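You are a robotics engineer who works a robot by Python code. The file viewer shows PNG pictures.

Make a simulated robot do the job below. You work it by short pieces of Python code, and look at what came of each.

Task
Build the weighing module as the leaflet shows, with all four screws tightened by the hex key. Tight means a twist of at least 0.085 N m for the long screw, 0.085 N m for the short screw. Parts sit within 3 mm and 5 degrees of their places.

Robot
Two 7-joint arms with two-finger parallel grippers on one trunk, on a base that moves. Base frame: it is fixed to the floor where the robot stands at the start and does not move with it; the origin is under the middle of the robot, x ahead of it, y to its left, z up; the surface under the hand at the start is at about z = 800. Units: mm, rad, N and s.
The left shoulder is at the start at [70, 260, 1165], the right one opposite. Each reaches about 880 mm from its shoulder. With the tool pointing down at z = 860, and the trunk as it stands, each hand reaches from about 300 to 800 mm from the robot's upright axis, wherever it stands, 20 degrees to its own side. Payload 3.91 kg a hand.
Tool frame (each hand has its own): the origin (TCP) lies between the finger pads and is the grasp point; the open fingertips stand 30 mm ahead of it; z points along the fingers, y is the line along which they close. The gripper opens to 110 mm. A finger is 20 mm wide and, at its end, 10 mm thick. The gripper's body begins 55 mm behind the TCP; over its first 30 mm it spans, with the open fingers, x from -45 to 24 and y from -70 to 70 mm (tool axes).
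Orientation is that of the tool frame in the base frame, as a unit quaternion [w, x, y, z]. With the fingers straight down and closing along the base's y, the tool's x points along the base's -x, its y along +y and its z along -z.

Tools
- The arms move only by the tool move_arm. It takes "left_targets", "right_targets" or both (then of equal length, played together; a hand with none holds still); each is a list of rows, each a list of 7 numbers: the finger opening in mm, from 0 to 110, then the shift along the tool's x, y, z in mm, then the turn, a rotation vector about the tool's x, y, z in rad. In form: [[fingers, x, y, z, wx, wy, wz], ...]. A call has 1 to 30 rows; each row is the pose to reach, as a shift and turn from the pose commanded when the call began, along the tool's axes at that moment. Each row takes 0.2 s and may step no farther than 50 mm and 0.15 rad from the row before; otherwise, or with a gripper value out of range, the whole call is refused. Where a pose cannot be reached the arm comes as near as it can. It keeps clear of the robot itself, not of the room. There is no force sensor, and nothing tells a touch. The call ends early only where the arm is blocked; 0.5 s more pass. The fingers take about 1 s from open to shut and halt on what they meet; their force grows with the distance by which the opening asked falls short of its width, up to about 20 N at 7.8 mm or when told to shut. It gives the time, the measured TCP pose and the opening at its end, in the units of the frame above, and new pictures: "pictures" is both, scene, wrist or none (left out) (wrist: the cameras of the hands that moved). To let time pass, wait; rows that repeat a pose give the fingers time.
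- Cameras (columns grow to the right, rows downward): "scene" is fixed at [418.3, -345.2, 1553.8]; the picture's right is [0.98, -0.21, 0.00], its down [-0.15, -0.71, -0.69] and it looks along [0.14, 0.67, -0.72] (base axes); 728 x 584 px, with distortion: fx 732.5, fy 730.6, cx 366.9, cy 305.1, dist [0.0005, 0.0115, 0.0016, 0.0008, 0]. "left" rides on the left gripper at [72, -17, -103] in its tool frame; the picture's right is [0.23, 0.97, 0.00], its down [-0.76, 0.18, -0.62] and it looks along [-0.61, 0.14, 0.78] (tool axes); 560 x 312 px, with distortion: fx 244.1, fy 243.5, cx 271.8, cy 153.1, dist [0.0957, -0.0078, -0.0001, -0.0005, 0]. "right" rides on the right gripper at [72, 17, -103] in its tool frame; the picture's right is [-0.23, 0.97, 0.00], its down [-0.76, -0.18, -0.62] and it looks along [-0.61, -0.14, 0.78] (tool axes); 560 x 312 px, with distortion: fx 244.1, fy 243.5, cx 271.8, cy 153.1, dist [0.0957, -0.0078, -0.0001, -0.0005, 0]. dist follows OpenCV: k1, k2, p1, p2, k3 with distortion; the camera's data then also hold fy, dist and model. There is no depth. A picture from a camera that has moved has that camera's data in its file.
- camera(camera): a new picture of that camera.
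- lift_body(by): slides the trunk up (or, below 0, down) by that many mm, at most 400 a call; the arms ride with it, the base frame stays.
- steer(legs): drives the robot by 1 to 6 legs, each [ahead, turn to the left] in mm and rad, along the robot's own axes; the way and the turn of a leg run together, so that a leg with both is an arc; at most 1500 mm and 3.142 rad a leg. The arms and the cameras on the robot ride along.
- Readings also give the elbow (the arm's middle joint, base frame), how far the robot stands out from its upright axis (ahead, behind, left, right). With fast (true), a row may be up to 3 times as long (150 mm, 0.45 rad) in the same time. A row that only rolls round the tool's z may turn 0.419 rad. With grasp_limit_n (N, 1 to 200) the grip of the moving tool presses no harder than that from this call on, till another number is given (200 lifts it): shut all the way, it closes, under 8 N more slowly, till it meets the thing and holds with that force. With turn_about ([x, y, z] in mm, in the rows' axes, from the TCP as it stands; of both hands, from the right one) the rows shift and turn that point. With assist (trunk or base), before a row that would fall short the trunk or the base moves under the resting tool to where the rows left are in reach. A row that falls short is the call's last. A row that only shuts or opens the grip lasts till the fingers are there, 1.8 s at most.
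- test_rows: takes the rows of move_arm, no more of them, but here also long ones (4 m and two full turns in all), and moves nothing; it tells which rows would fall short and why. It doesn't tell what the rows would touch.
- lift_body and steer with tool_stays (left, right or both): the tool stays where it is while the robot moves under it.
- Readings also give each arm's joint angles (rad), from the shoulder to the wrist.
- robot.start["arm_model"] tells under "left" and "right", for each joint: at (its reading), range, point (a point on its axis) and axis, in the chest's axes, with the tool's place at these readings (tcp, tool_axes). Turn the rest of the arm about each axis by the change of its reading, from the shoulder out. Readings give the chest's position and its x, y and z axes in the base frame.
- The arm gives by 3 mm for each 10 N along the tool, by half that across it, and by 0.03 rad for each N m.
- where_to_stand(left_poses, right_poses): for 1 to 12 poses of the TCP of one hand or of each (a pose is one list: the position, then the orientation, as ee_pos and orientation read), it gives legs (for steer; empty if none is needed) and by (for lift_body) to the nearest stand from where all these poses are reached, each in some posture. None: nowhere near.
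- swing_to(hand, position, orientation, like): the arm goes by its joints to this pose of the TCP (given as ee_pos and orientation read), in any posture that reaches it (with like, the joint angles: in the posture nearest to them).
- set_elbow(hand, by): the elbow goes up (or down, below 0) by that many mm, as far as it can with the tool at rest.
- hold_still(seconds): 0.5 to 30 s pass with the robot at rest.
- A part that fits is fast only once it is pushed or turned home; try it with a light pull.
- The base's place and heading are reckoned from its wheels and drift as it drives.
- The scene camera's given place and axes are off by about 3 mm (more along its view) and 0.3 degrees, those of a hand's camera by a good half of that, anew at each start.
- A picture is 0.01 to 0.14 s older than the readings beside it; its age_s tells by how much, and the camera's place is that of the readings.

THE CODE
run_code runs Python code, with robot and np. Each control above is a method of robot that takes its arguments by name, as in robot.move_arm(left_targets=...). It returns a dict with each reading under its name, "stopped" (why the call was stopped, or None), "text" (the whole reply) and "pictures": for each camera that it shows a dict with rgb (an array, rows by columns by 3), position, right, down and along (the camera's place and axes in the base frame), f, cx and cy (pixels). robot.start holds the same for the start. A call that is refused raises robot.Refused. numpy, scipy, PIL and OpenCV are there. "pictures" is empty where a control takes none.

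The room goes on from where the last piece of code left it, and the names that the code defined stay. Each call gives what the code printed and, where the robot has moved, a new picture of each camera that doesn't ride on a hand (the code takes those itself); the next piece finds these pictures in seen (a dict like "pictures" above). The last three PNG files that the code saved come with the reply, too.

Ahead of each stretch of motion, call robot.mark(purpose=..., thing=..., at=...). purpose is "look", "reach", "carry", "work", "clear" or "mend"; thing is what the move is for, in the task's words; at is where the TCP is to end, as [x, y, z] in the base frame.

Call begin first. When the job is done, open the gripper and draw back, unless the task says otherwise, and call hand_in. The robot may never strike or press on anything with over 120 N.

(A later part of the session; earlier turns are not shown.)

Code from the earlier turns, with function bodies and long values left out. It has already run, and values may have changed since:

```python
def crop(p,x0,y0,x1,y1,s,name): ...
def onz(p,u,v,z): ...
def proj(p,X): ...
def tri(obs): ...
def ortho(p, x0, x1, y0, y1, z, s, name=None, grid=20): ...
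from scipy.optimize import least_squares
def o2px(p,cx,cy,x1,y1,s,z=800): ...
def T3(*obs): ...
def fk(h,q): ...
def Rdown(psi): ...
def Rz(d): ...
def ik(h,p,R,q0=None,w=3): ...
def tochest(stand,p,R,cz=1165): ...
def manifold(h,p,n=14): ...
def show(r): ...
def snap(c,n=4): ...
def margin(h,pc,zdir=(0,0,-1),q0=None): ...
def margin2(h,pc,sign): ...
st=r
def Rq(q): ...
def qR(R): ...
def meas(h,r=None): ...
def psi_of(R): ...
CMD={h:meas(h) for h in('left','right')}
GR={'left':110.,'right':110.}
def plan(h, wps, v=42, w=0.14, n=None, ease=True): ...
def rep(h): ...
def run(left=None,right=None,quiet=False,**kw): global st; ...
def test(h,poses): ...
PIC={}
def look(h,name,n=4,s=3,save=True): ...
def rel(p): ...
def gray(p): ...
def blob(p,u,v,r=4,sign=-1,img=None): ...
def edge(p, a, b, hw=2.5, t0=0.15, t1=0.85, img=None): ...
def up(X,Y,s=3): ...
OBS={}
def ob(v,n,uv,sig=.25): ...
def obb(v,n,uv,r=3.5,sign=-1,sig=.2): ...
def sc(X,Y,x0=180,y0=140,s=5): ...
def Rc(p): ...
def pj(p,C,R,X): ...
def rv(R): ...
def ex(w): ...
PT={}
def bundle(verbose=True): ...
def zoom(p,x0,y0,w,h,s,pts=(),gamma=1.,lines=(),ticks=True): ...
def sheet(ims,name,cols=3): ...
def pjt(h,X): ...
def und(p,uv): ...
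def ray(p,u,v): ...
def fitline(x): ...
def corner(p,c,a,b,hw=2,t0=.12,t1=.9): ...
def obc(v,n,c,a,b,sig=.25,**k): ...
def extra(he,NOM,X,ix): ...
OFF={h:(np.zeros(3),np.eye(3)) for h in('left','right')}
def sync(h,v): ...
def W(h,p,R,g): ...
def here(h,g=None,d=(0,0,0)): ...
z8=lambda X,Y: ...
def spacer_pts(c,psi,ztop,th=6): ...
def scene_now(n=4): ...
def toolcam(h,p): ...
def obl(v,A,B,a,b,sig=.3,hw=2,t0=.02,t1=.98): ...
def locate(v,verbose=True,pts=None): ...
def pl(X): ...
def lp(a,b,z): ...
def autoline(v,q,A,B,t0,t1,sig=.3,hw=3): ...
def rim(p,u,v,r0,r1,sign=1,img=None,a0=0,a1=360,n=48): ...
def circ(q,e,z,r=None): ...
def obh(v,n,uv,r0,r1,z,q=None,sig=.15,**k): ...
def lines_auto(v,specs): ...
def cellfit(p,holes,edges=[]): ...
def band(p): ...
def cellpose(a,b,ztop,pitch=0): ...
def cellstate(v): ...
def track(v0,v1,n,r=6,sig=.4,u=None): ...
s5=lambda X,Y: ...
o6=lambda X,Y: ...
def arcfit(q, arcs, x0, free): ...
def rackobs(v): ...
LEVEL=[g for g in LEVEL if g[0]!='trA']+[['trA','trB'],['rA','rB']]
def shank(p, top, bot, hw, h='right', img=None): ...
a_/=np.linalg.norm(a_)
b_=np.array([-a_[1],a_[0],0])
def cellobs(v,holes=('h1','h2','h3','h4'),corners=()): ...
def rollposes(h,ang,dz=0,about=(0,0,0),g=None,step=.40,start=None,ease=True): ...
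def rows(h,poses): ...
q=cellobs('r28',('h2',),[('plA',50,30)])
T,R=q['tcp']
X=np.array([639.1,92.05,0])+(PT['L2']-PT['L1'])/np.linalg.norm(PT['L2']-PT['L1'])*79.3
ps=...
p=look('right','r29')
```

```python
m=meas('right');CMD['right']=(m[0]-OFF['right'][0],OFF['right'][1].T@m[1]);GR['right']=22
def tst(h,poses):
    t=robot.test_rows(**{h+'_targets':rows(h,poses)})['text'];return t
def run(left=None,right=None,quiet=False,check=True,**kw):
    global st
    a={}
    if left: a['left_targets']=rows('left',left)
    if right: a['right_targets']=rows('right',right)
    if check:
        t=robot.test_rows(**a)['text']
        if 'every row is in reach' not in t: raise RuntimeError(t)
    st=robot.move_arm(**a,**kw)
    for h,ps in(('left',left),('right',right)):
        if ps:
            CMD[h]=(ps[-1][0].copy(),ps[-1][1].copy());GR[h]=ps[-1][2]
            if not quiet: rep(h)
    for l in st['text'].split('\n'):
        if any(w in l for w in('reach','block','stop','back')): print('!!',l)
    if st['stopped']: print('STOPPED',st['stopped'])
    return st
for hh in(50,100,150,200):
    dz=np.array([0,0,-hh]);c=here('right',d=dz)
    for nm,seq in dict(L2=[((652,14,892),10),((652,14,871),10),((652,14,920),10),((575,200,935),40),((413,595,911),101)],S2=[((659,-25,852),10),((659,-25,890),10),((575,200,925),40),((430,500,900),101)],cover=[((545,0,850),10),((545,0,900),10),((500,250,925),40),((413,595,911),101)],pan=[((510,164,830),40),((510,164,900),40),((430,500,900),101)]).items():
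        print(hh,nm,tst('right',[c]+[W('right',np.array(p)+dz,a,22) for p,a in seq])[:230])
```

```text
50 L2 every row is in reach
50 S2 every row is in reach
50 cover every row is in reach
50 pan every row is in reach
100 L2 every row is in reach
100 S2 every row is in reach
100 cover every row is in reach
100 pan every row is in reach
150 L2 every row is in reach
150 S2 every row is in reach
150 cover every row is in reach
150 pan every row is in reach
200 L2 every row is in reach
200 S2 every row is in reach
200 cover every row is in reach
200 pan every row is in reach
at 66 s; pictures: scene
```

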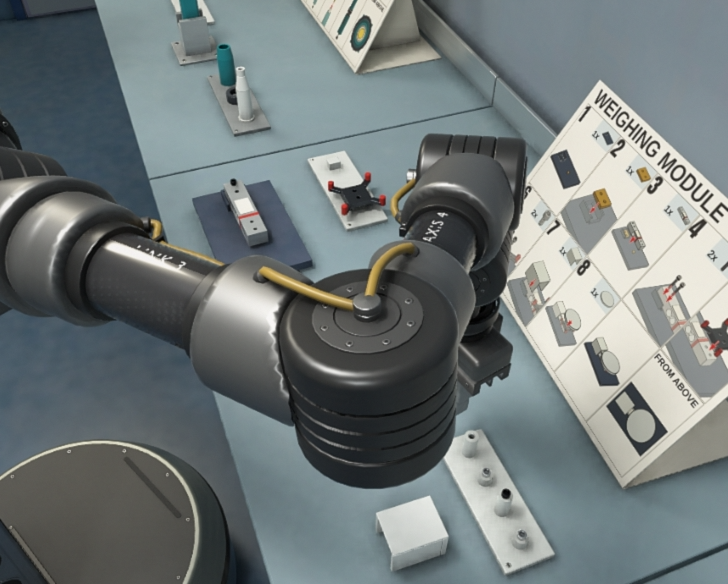

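```python
obc('r29','rA',up(821,167),up(822,345),up(560,163));obc('r29','rB',up(822,351),up(821,175),up(770,351))
obc('r29','rD',up(204,160),up(480,161),up(275,290));obc('r29','rC',up(306,350),up(295,328),up(410,351))
obc('s1','rD',s5(1076,1020),s5(733,371),s5(1325,915));obc('s1','rC',s5(1325,915),s5(1076,1020),s5(1180,675))
obc('r0','rD',o6(1322,370),o6(982,422),o6(1302,248),sig=.4);obc('r0','rC',o6(1302,248),o6(1322,370),o6(1210,263),sig=.4)
LEVEL=[g for g in LEVEL if g[0]!='rA']+[['rA','rB','rC','rD']]
ob('r29','L2',up(429,329),.4);ob('r29','S1',up(598,296),.3);ob('r29','S2',up(310,294),.3)
for v in('r23','r24','r25','r26','r27','r28'): OBS.pop(v,None)
bundle(False)
for n in('rA','rB','rC','rD','L1','L2','S1','S2','pk1'): print(n,PT[n])
sheet([zoom(PIC['r29'],90,75,130,50,13,gamma=.8)],'b.png')
st=robot.lift_body(by=100,tool_stays='right');rep('right');print(st['chest position'],st['left_ee_pos'])
CMD['left']=meas('left')
X=PT['L2']
run(right=plan('right',[W('right',(X[0]-4,X[1]+9,906),11,22),W('right',(X[0],X[1],890),10,22)]))
p=look('right','r30');zoom(p,235,55,75,70,13,gamma=.6).save('a.png')
```

```text
r29 rA [-0.53 -0.15]
r29 rB [-0.12 -0.29]
r29 rD [-1.06  0.29]
r29 rC [0.02 0.18]
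s1 rD [ 0.55 -0.12]
s1 rC [-0.13  0.93]
r0 rD [0.18 0.36]
r0 rC [-0.16 -0.03]
cost 159.8987528758394 dof 293 he [-0.12  0.23  1.16  0.37  0.46 -0.3  -0.45  0.01  1.08 -0.2   0.42 -0.13] HE right [  71.84   16.79 -102.5 ] ep [ 2.07  1.56 -2.13]
rA [605.44 111.57 806.07]
rB [663.93 121.66 806.11]
rC [692.08 -45.11 806.13]
rD [634.14 -55.12 806.04]
L1 [638.99  92.25 846.33]
L2 [651.97  13.93 846.29]
S1 [645.53  52.81 826.59]
S2 [658.55 -25.52 826.59]
pk1 [409.72 612.5  816.88]
right p [612.9 111.4 921.3] psi 21.8 z [    1.    -4. -1000.] g 21.9 | err [1.1 0.7 0. ] mrad [-4.   1.6 -0. ] | q [ 2.12  1.37 -2.55  1.95 -1.13 -0.06  2.3 ]
[13.8, 361.8, 1263.7] [58.0, 992.6, 1211.1]
right p [652.2  12.9 892.2] psi 10.0 z [    2.    -2. -1000.] g 21.9 | err [ 1.03 -0.23  2.7 ] mrad [-3.8 -0.2 -0.3] | q [ 1.83  1.51 -2.26  1.61 -1.14 -0.01  2.09]
at 69 s; pictures: scene, b.png, r30.png, a.png
```

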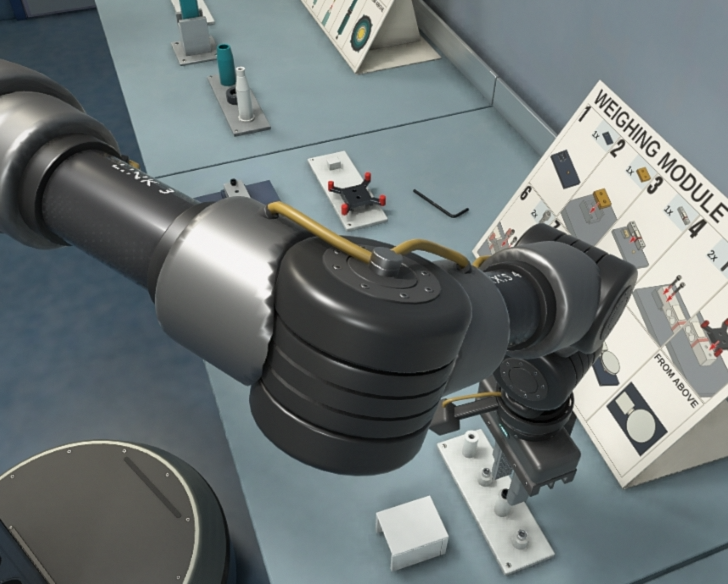

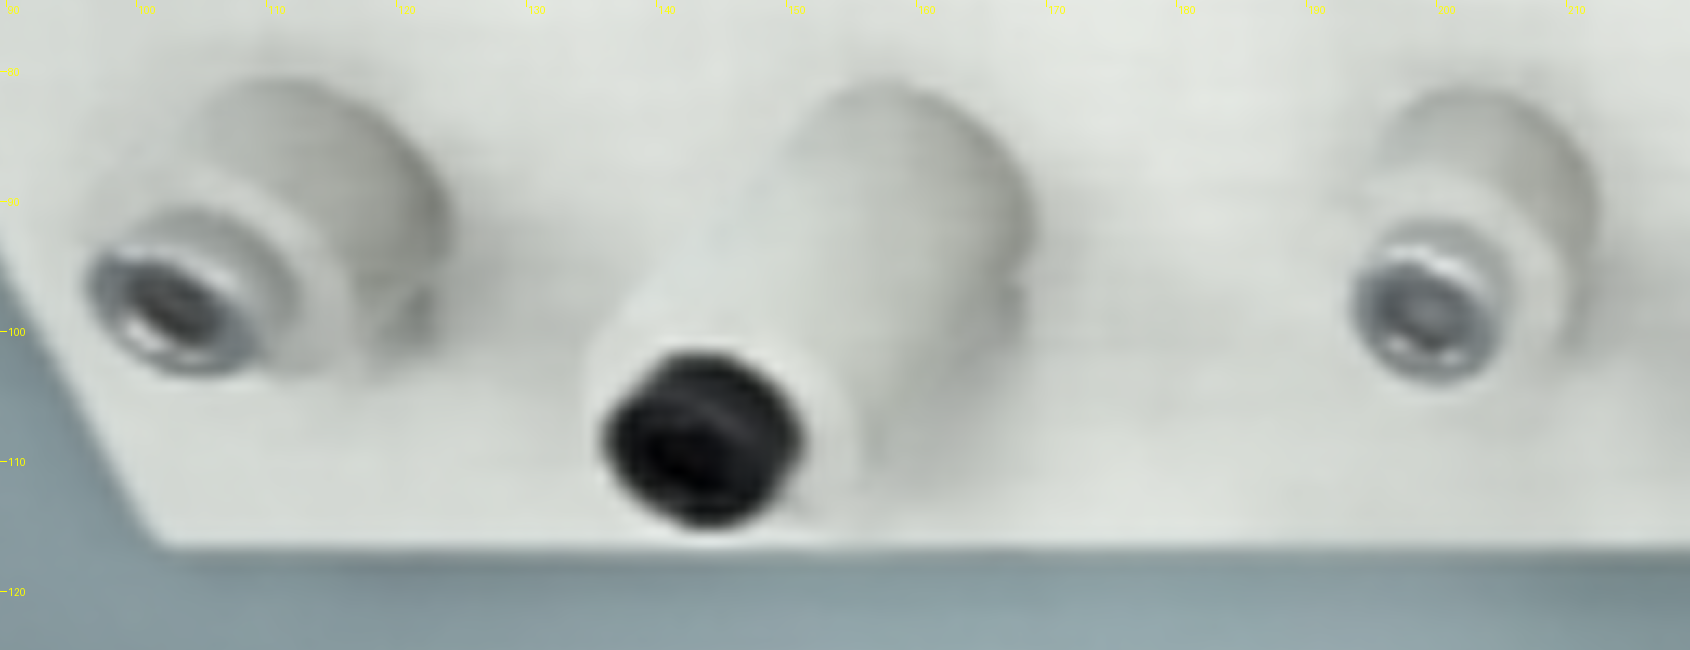

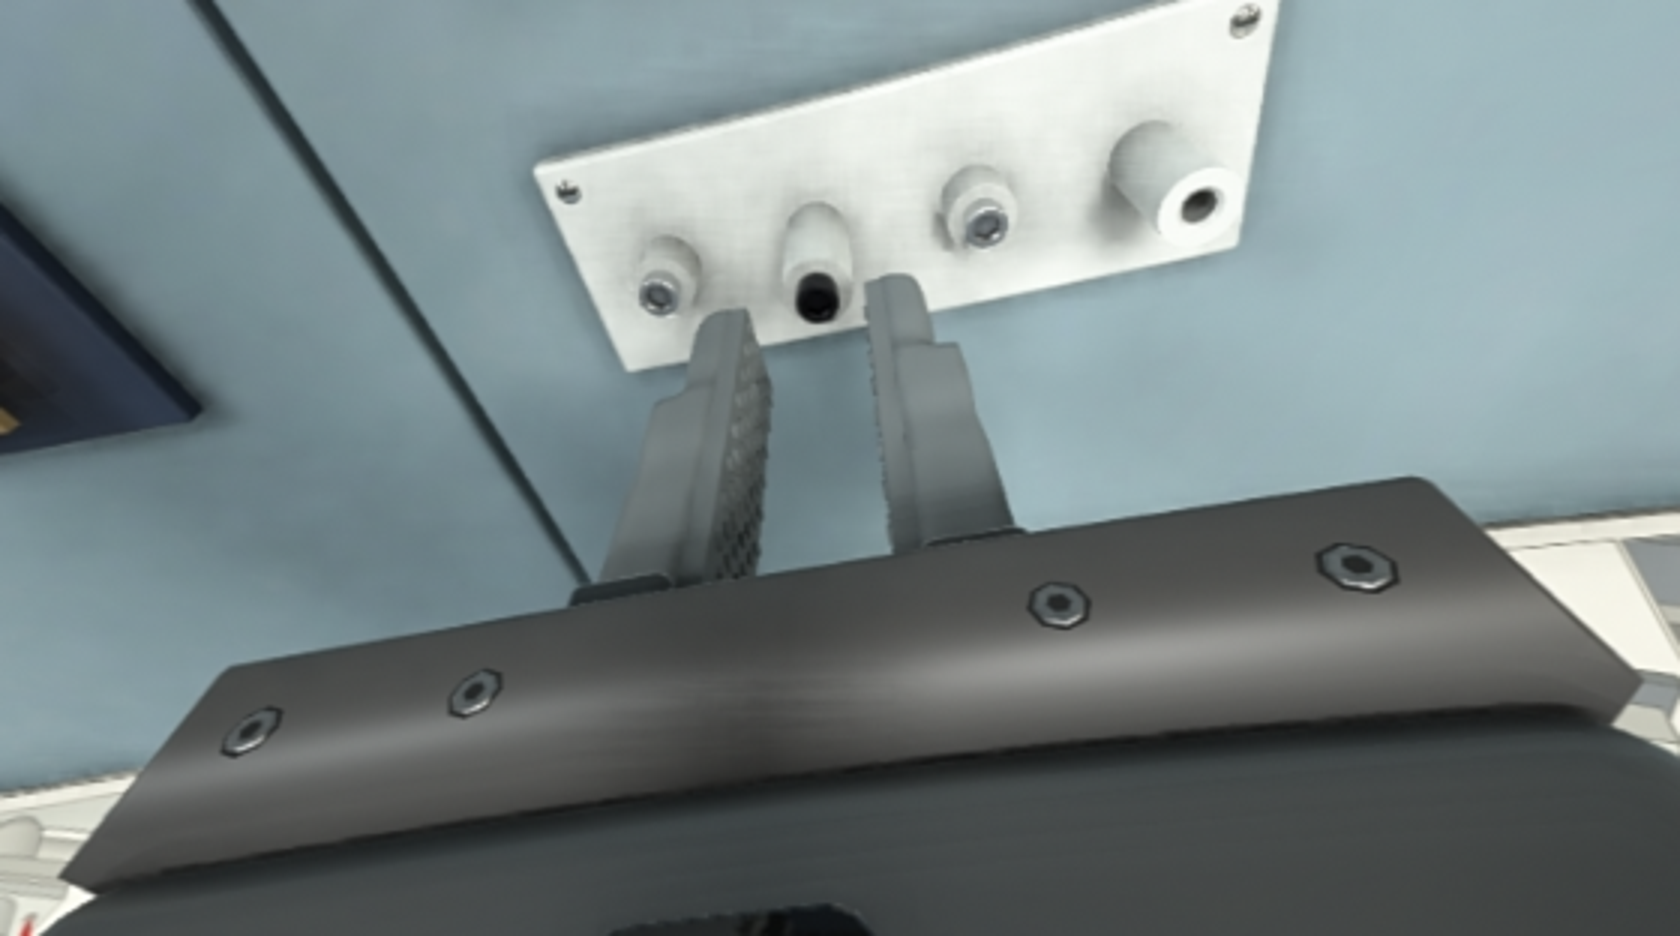

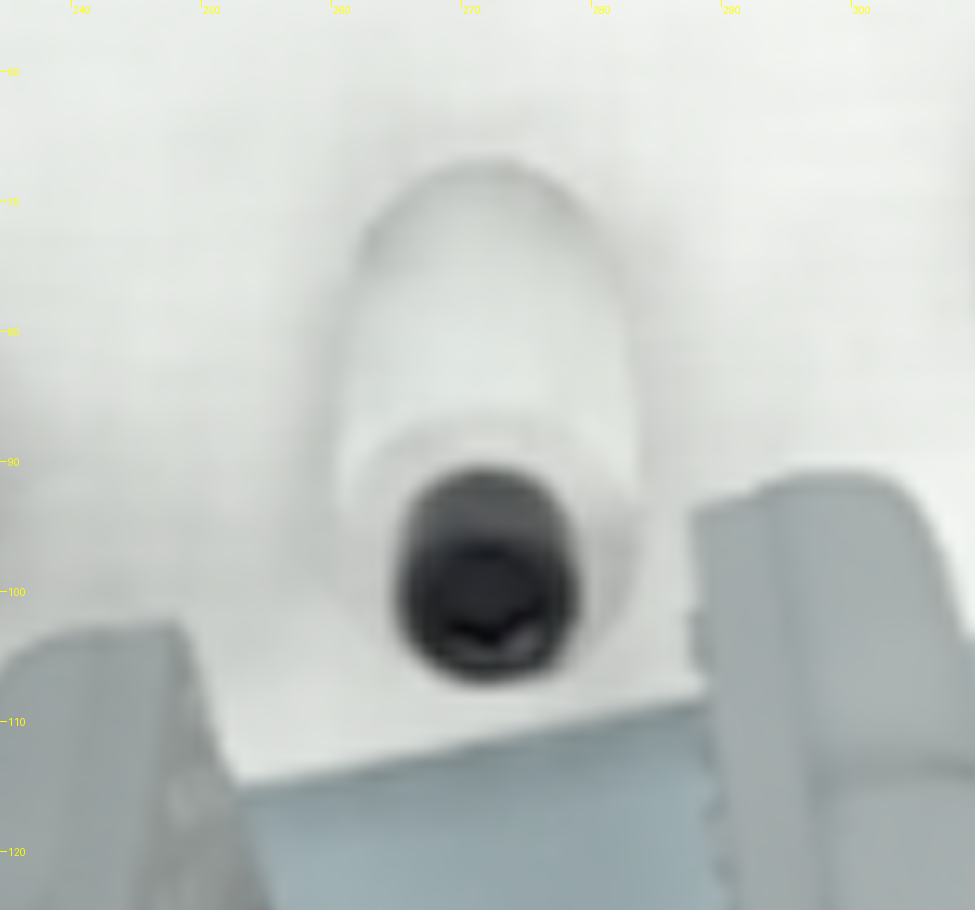

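```python
def rackobs(v,cs):
    q=locate(v,False);f=lambda X:proj(q,X)[0];nb={'rA':('rB','rD'),'rB':('rA','rC'),'rC':('rB','rD'),'rD':('rA','rC')}
    for n,l1,l2 in cs:
        e=[PT[n]+(PT[m]-PT[n])/np.linalg.norm(PT[m]-PT[n])*l for m,l in zip(nb[n],(l1,l2))]
        obc(v,n,f(PT[n]),f(e[0]),f(e[1]),hw=2.5,sig=.3)
    return locate(v)
ob('r30','S1',up(985,226),.3);ob('r30','S2',up(658,295),.3)
q=rackobs('r30',[('rB',50,50),('rC',50,18),('rD',50,50)]);p=PIC['r30']
A3=rim(p,272,97,4.5,9,1,a0=200,a1=340,n=24);A4=rim(p,272,100.5,5,9,1,a0=10,a1=170,n=24)
c1=circ(q,A3,840.3,4.7)[0];c2=circ(q,A4,846.3,4.7)[0];print(c1,c2,PT['L2']);X=(c1+c2+PT['L2'])/3
sync('right','r30')
ps=plan('right',[W('right',(X[0],X[1],871.0),10,14)],v=10)
run(right=ps+[(ps[-1][0],ps[-1][1],0)])
p=look('right','r31',save=False);q=rackobs('r31',[('rB',50,40),('rD',50,50)]);T,R=q['tcp'];print(R.T@(np.r_[X[:2],840.3]-T))
zoom(p,235,65,75,70,13,gamma=.6).save('a.png')
```

```text
r30 rB [ 0.77 -0.01]
r30 rC [-0.03  0.44]
r30 rD [-0.55 -0.33]
r30 TCP [652.7   13.38 891.65] psi 10.01 zax [    2.18    -1.82 -1000.  ] vs reading [ 0.5   0.48 -0.55] res {'S1': (-0.03, -0.08), 'S2': (0.37, -0.07), 'rB': (-0.35, -0.04), 'rC': (-0.1, -0.36), 'rD': (0.3, 0.23)}
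[643.97  14.11 840.3 ] [652.95  13.72 846.3 ] [651.97  13.93 846.29]
off [1.53 0.26 2.15] [-3.82 -0.18  0.2 ]
right p [648.9  13.1 871.5] psi 10.0 z [   -0.     2. -1000.] g 8.8 | err [ 0.8  -0.56  2.65] mrad [-1.8 -0.  -0.1] | q [ 1.77  1.49 -2.28  1.6  -1.05  0.    2.1 ]
r31 rB [0.04 0.34]
r31 rD [-0.74 -0.34]
r31 TCP [648.9   13.66 871.73] psi 10.01 zax [   -0.1      1.89 -1000.  ] vs reading [-0.    0.56  0.23] res {'rB': (-0.12, -0.25), 'rD': (0.16, 0.15)}
[-0.76  0.07 31.43]
at 71 s; pictures: scene, a.png
```

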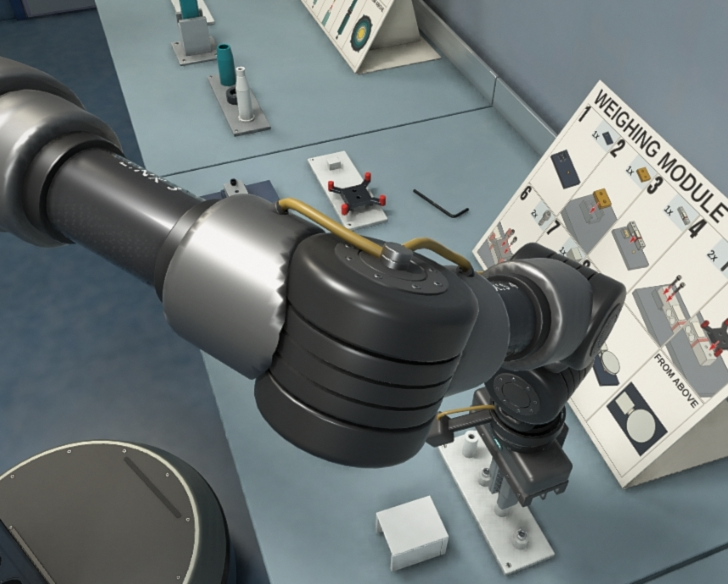

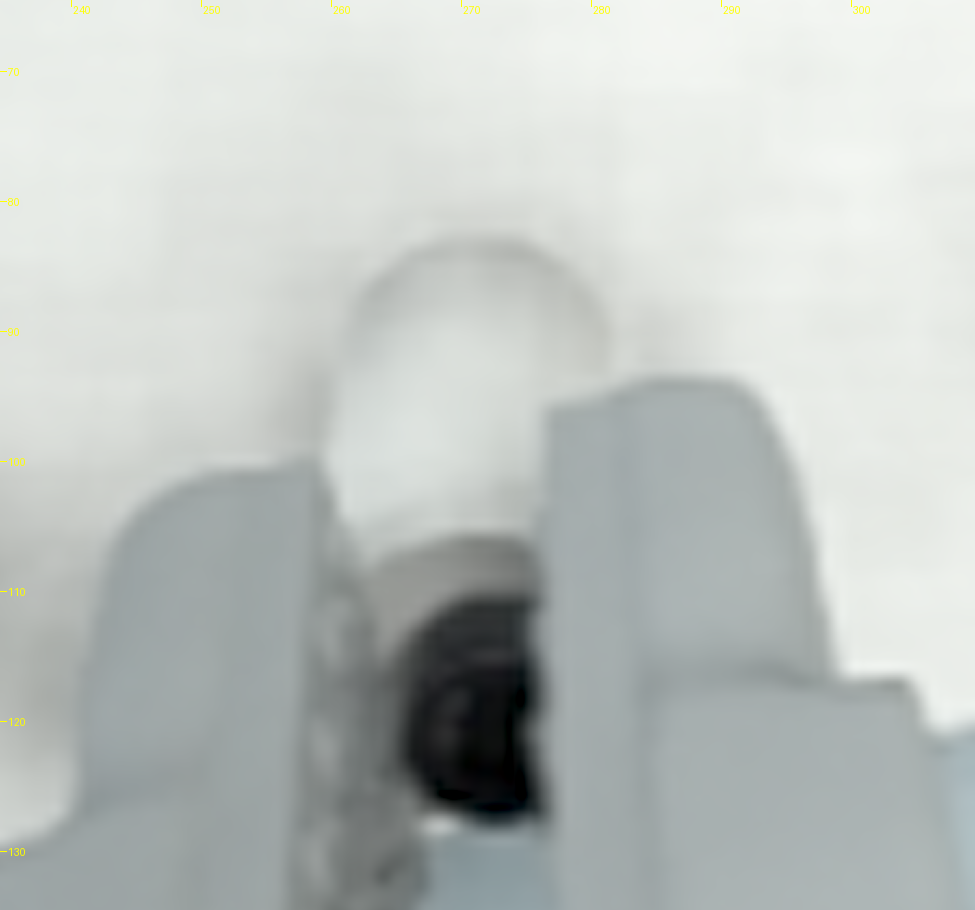

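```python
def circ(q,e,z,r=None,c0=None):
    X=np.array([onz(q,*x,z)[:2] for x in e])
    if c0 is None:
        s=np.linalg.lstsq(np.c_[2*(X-X.mean(0)),np.ones(len(X))],((X-X.mean(0))**2).sum(1),rcond=None)[0];c=s[:2]+X.mean(0)
    else: c=onz(q,*c0,z)[:2]
    f=lambda x:np.linalg.norm(X-x[:2],axis=1)-(x[2] if r is None else r)
    o=least_squares(f,np.r_[c,np.linalg.norm(X-c,axis=1).mean()],loss='cauchy',f_scale=.15)
    return np.r_[o.x[:2],z],o.x[2],np.median(np.abs(o.fun))
tq=toolcam('right',p)
print(circ(tq,rim(p,272.3,117,4.5,9,1,a0=195,a1=290,n=16),31.5,4.7,(272.3,117)),R.T@(np.array([652.6,13.8,840.3])-T))
robot.mark(purpose='carry',thing='long screw',at=[413,595,880])
run(right=plan('right',[here('right',d=(0,0,48))],v=11))
p2=look('right','r32',save=False);q=rackobs('r32',[('rB',50,50),('rD',50,50)]);T,R=q['tcp']
s=scene_now(6)
sheet([zoom(p2,245,70,55,65,14,gamma=.6),zoom(s,485,455,45,50,18,gamma=.8,pts=proj(s,[[652.4,13.8,840.3],T+R@[-3.8,0,31.5],T+R@[-3.8,0,63.3]]))],'a.png',2)
```

```text
(array([-4.09, -0.34, 31.5 ]), 4.741925966452553, 0.03332302378818097) [-3.66 -0.56 31.43]
right p [648.9  14.5 917.3] psi 10.0 z [   -2.     2. -1000.] g 8.8 | err [0.8  0.84 0.45] mrad [-2.   2.  -0.1] | q [ 1.86  1.55 -2.17  1.65 -1.26 -0.01  2.09]
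r32 rB [-0.5  -0.15]
r32 rD [-0.75 -0.85]
r32 TCP [649.48  15.01 917.73] psi 10.02 zax [  -2.68    2.51 -999.99] vs reading [0.58 0.51 0.43] res {'rB': (0.04, -0.19), 'rD': (0.05, 0.26)}
at 72 s; pictures: scene, a.png
```

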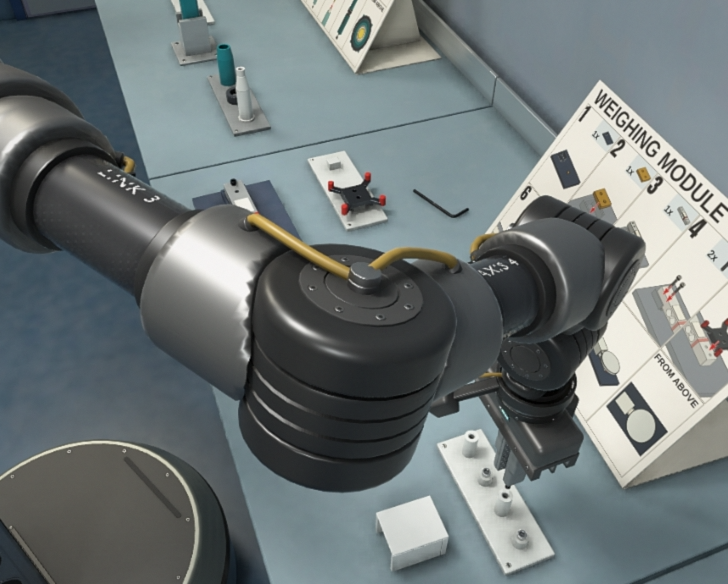

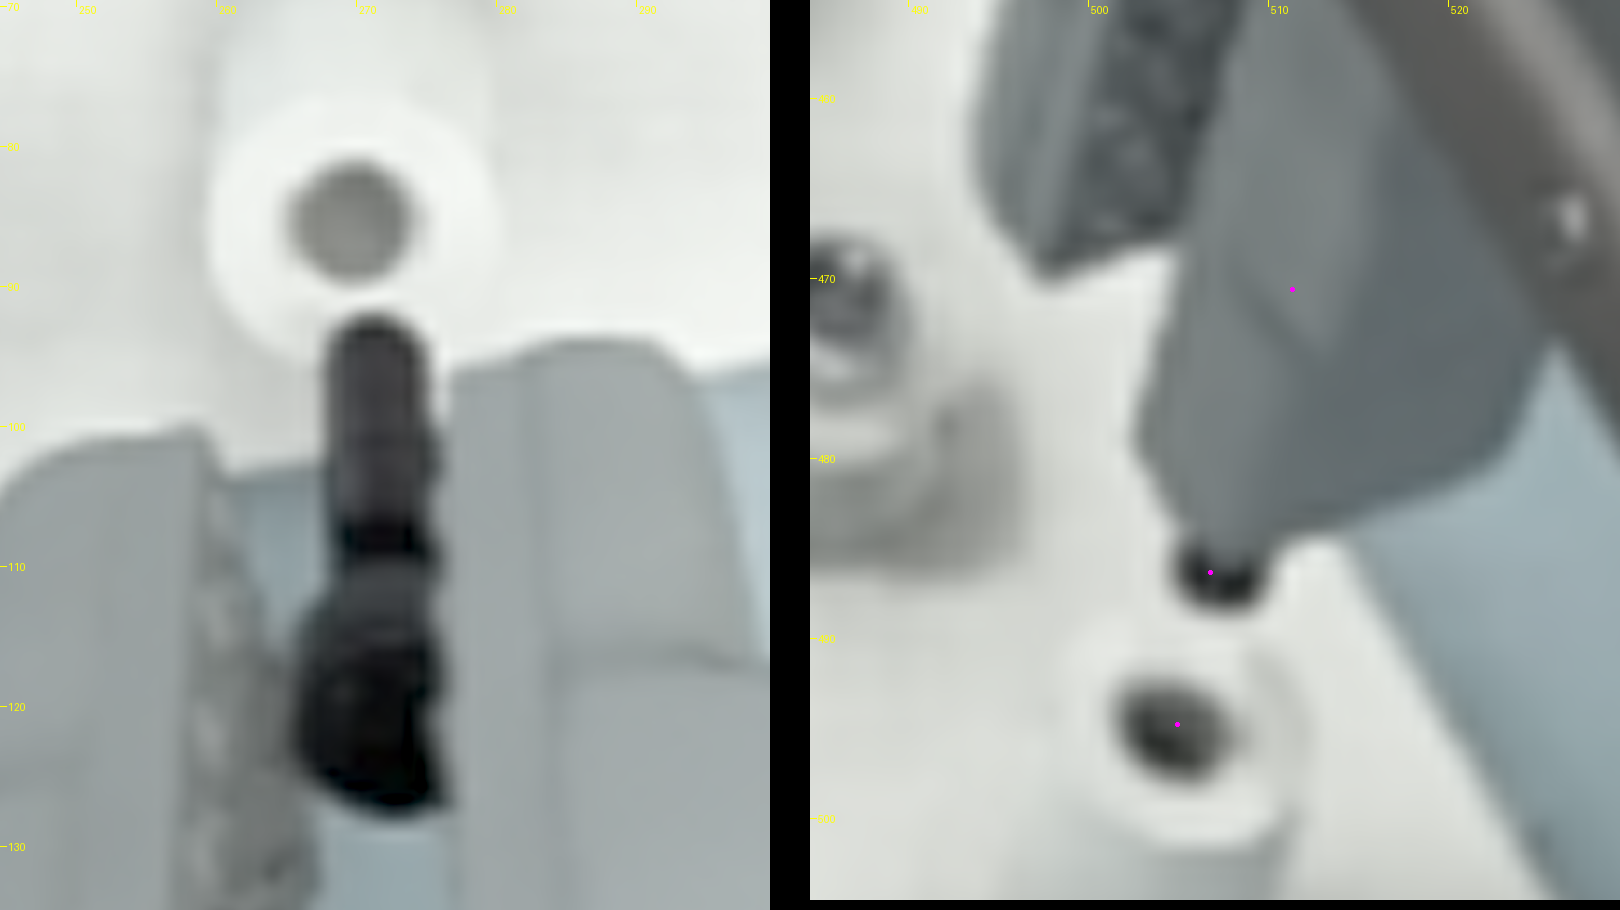

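```python
tq=toolcam('right',p2);E=rim(p2,271.4,95.6,2,6,1,a0=200,a1=340,n=18)
tip,r_,e_=circ(tq,E,63.1);print(tip,r_,circ(tq,E,63.1,2.67,(271.4,95.6))[0])
tip=circ(tq,E,63.1,2.67,(271.4,95.6))[0];head=np.array([-4.05,-.3,31.5])
def screwpose(tip,head,X,psi):
    ax=(tip-head)/np.linalg.norm(tip-head);w=np.cross(ax,[0,0,1]);Rt=Rdown(psi)@ex(w)
    return X-Rt@tip,Rt
TIP,HEAD=tip,head
OFF['right']=(np.array([1.2,.8,0.3]),ex([0,.003,0]))
G,Rt=screwpose(tip,head,PT['h2']+[0,0,4],100.9);print(G,Rt[:,2])
ps=plan('right',[W('right',(570,215,938),45,0),W('right',(G[0]+6,G[1]-16,938),98,0),W('right',G+[0,0,15],Rt,0),W('right',G,Rt,0)],v=42)
run(right=ps)
p=look('right','r33');zoom(p,225,50,100,80,14,gamma=.7).save('a.png')
```

```text
[-4.35 -1.14 63.1 ] 2.664919172143127 [-4.36 -1.14 63.1 ]
[414.43 591.14 912.15] [-0.02 -0.01 -1.  ]
right p [415.9 591.8 913.8] psi 100.6 z [  -25.   -11. -1000.] g 8.8 | err [2.67 1.46 1.95] mrad [ 3.6  3.2 -6.1] | q [ 1.61  0.06 -1.96  1.7  -1.18  0.02  2.04]
at 76 s; pictures: scene, r33.png, a.png
```

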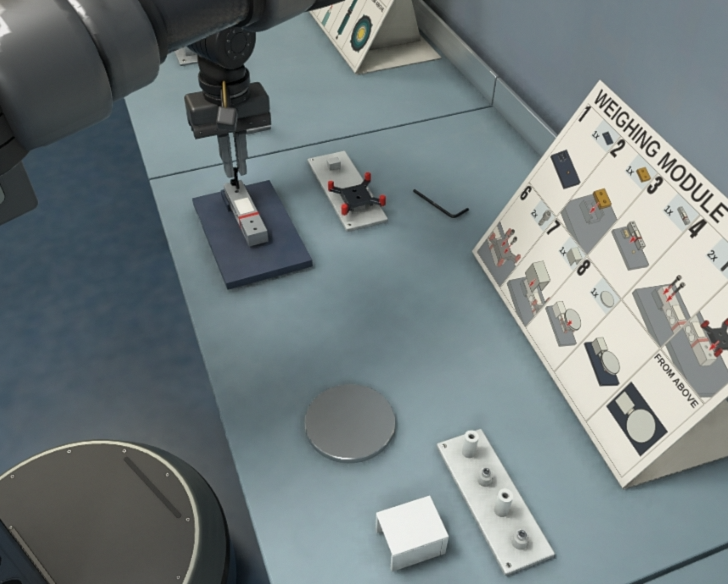

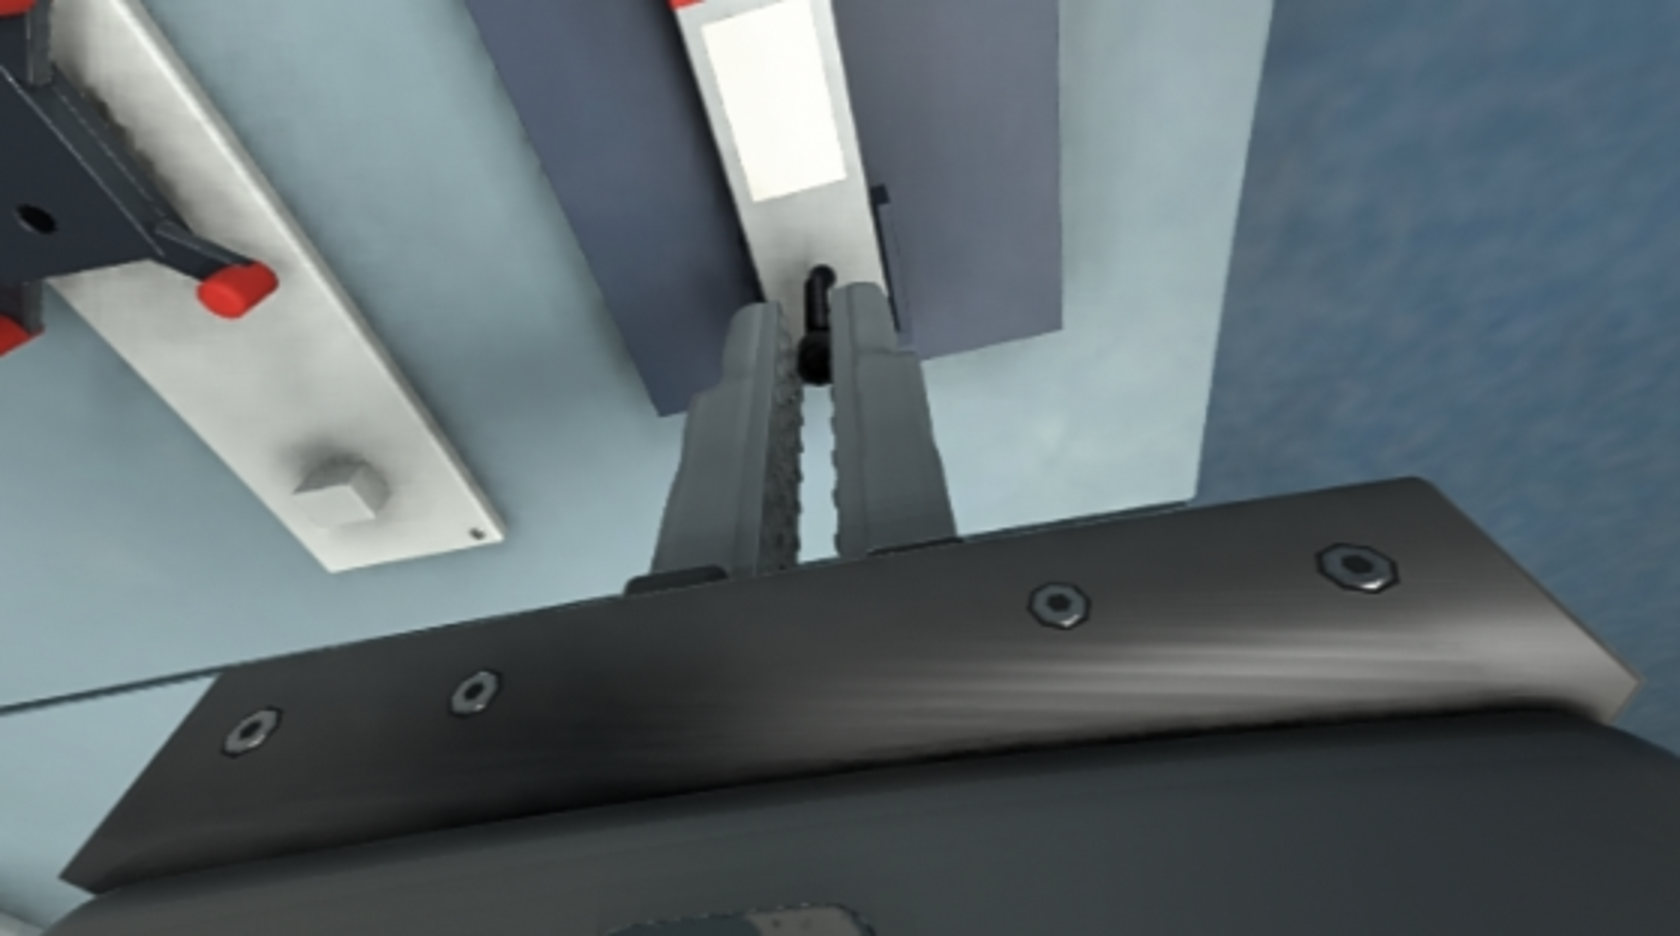

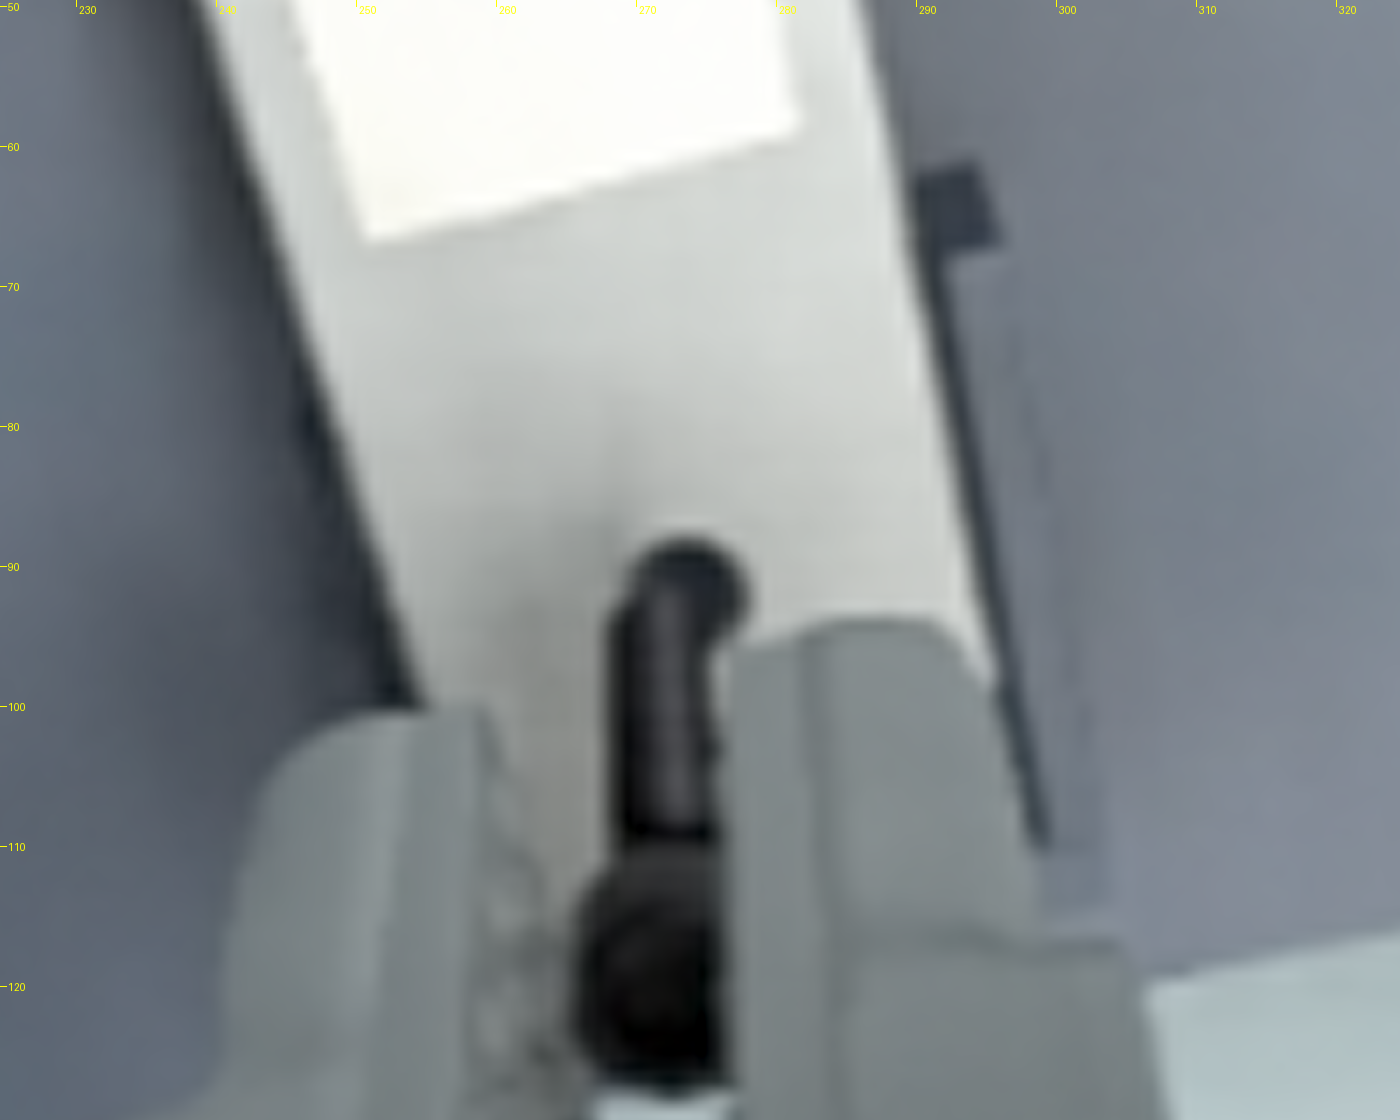

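```python
obb('r33','sp1',up(36,220),8,sig=.5);obc('r33','trB',up(333,573),up(200,440),up(480,545),sig=.4)
q=cellobs('r33',(),[('plA',30,60),('plB',8,60)]);T,R=q['tcp']
c=circ(q,rim(p,273.6,92,3,6.5,1,a0=200,a1=395,n=24),845,3.42,(273.6,92));print('h2 seen',pl(c[0]),c[1:])
print('tip',pl(T+R@TIP),'head',pl(T+R@HEAD))
d=c[0]-(T+R@TIP);print(d);d[2]+=1
run(right=plan('right',[here('right',d=d*[1,1,.5]),here('right',d=d)],n=3))
p=look('right','r34',save=False);zoom(p,235,65,75,65,14,gamma=.7).save('a.png')
q=cellobs('r34',(),[('plA',30,60),('plB',8,60)]);T,R=q['tcp'];print('tip',pl(T+R@TIP),'head',pl(T+R@HEAD))
```

```text
r33 trB [-1.35 -0.52]
r33 plA [0.09 0.27]
r33 plB [ 0.03 -0.03]
r33 TCP [416.23 590.79 913.55] psi 100.60 zax [ -24.56  -11.51 -999.63] vs reading [ 0.33 -1.01 -0.25] res {'sp1': (-0.24, -0.2), 'trB': (0.27, 0.34), 'plA': (-0.04, -0.16), 'plB': (-0.0, 0.1)}
h2 seen [  8.97  -0.09 845.  ] (3.273324605121512, 0.04445188539815992)
tip [  9.54   1.64 850.42] head [  9.64   1.63 882.03]
[-1.81  0.23 -5.42]
right p [414.  592.4 908.8] psi 100.6 z [  -24.   -14. -1000.] g 8.8 | err [2.59 1.83 1.37] mrad [ 0.8  2.9 -6.1] | q [ 1.6   0.05 -1.97  1.7  -1.17  0.01  2.04]
r34 plA [-0.8   0.02]
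r34 plB [-0.44 -0.54]
r34 TCP [413.83 591.8  909.43] psi 100.54 zax [ -24.31  -13.16 -999.62] vs reading [-0.17 -0.6   0.63] res {'plA': (0.21, -0.18), 'plB': (-0.06, 0.34)}
tip [  8.2   -0.52 846.28] head [  8.24  -0.53 877.9 ]
at 77 s; pictures: scene, a.png
```

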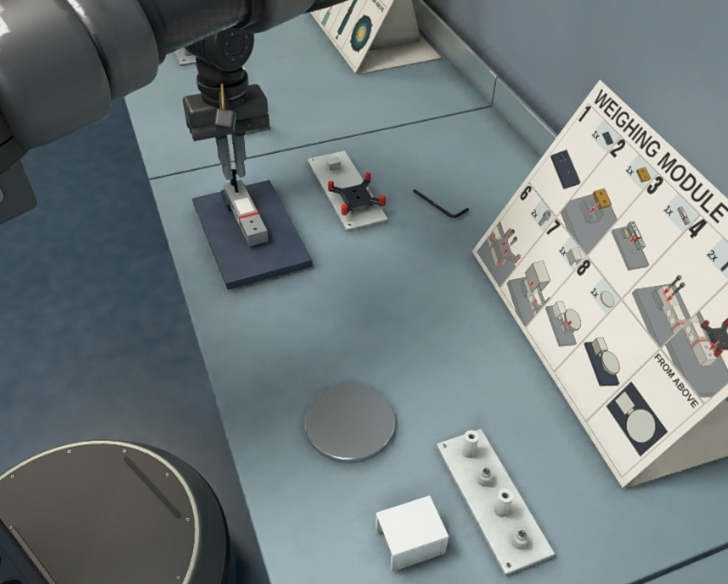

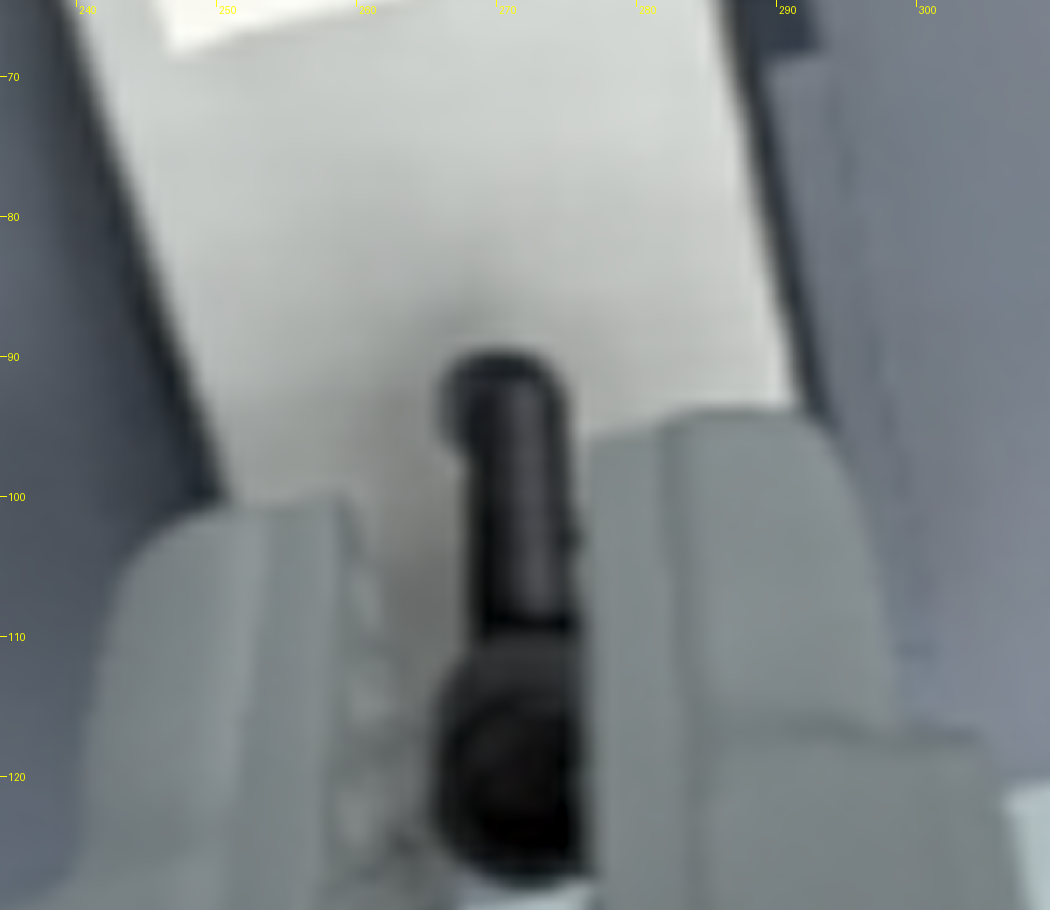

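```python
d=a_*.65+b_*.4
run(right=[here('right',d=d+[0,0,-.5]),here('right',d=d+[0,0,-2]),here('right',d=d+[0,0,-4.5])])
p=look('right','r35',save=False);zoom(p,235,65,75,65,14,gamma=.7).save('a.png')
q=cellobs('r35',(),[('plA',30,60),('plB',8,60)]);T,R=q['tcp'];print('tip',pl(T+R@TIP),'head',pl(T+R@HEAD))
```

```text
right p [414.7 591.4 904.9] psi 100.6 z [  -24.   -14. -1000.] g 8.8 | err [2.77 1.4  1.97] mrad [ 0.8  2.9 -6.1] | q [ 1.59  0.05 -1.97  1.69 -1.17  0.    2.04]
r35 plA [-0.87  0.74]
r35 plB [-0.62  0.13]
r35 TCP [414.47 590.41 904.67] psi 100.60 zax [ -23.75  -13.07 -999.63] vs reading [-0.23 -0.99 -0.23] res {'plA': (0.12, -0.3), 'plB': (0.05, 0.2)}
tip [  9.69  -0.12 841.53] head [  9.73  -0.15 873.14]
at 78 s; pictures: scene, a.png
```

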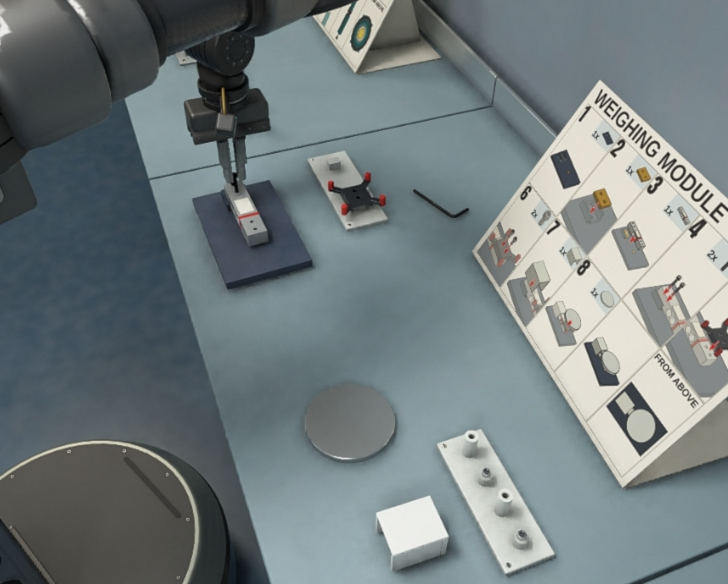

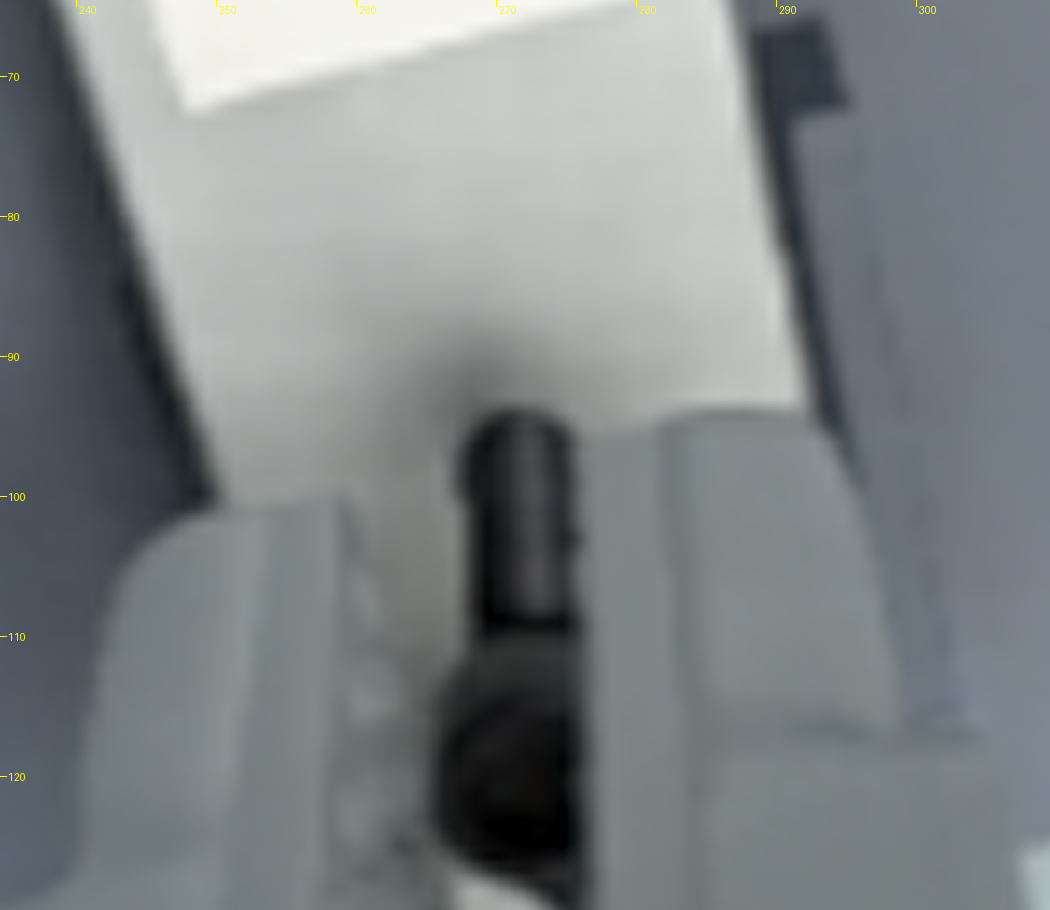

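```python
run(right=plan('right',[here('right',d=-a_*.5+[0,0,-25.3])],v=6))
p=look('right','r36',save=False);zoom(p,235,85,75,65,14,gamma=.7).save('a.png')
q=cellobs('r36',(),[('plA',30,60),('plB',8,60)]);T,R=q['tcp'];print('tip',pl(T+R@TIP),'head',pl(T+R@HEAD))
```

```text
right p [413.4 591.  880.7] psi 100.6 z [  -24.   -14. -1000.] g 8.8 | err [1.56 0.5  3.07] mrad [ 0.8  2.9 -6.1] | q [ 1.54  0.04 -2.    1.64 -1.15 -0.03  2.01]
r36 plA [0.22 0.65]
r36 plB [0.36 0.09]
r36 TCP [414.28 591.36 880.3 ] psi 100.59 zax [ -22.65  -13.28 -999.66] vs reading [ 0.88  0.36 -0.4 ] res {'plA': (-0.01, -0.27), 'plB': (-0.06, 0.19)}
tip [  8.75  -0.06 817.16] head [  8.77  -0.12 848.77]
at 80 s; pictures: scene, a.png
```

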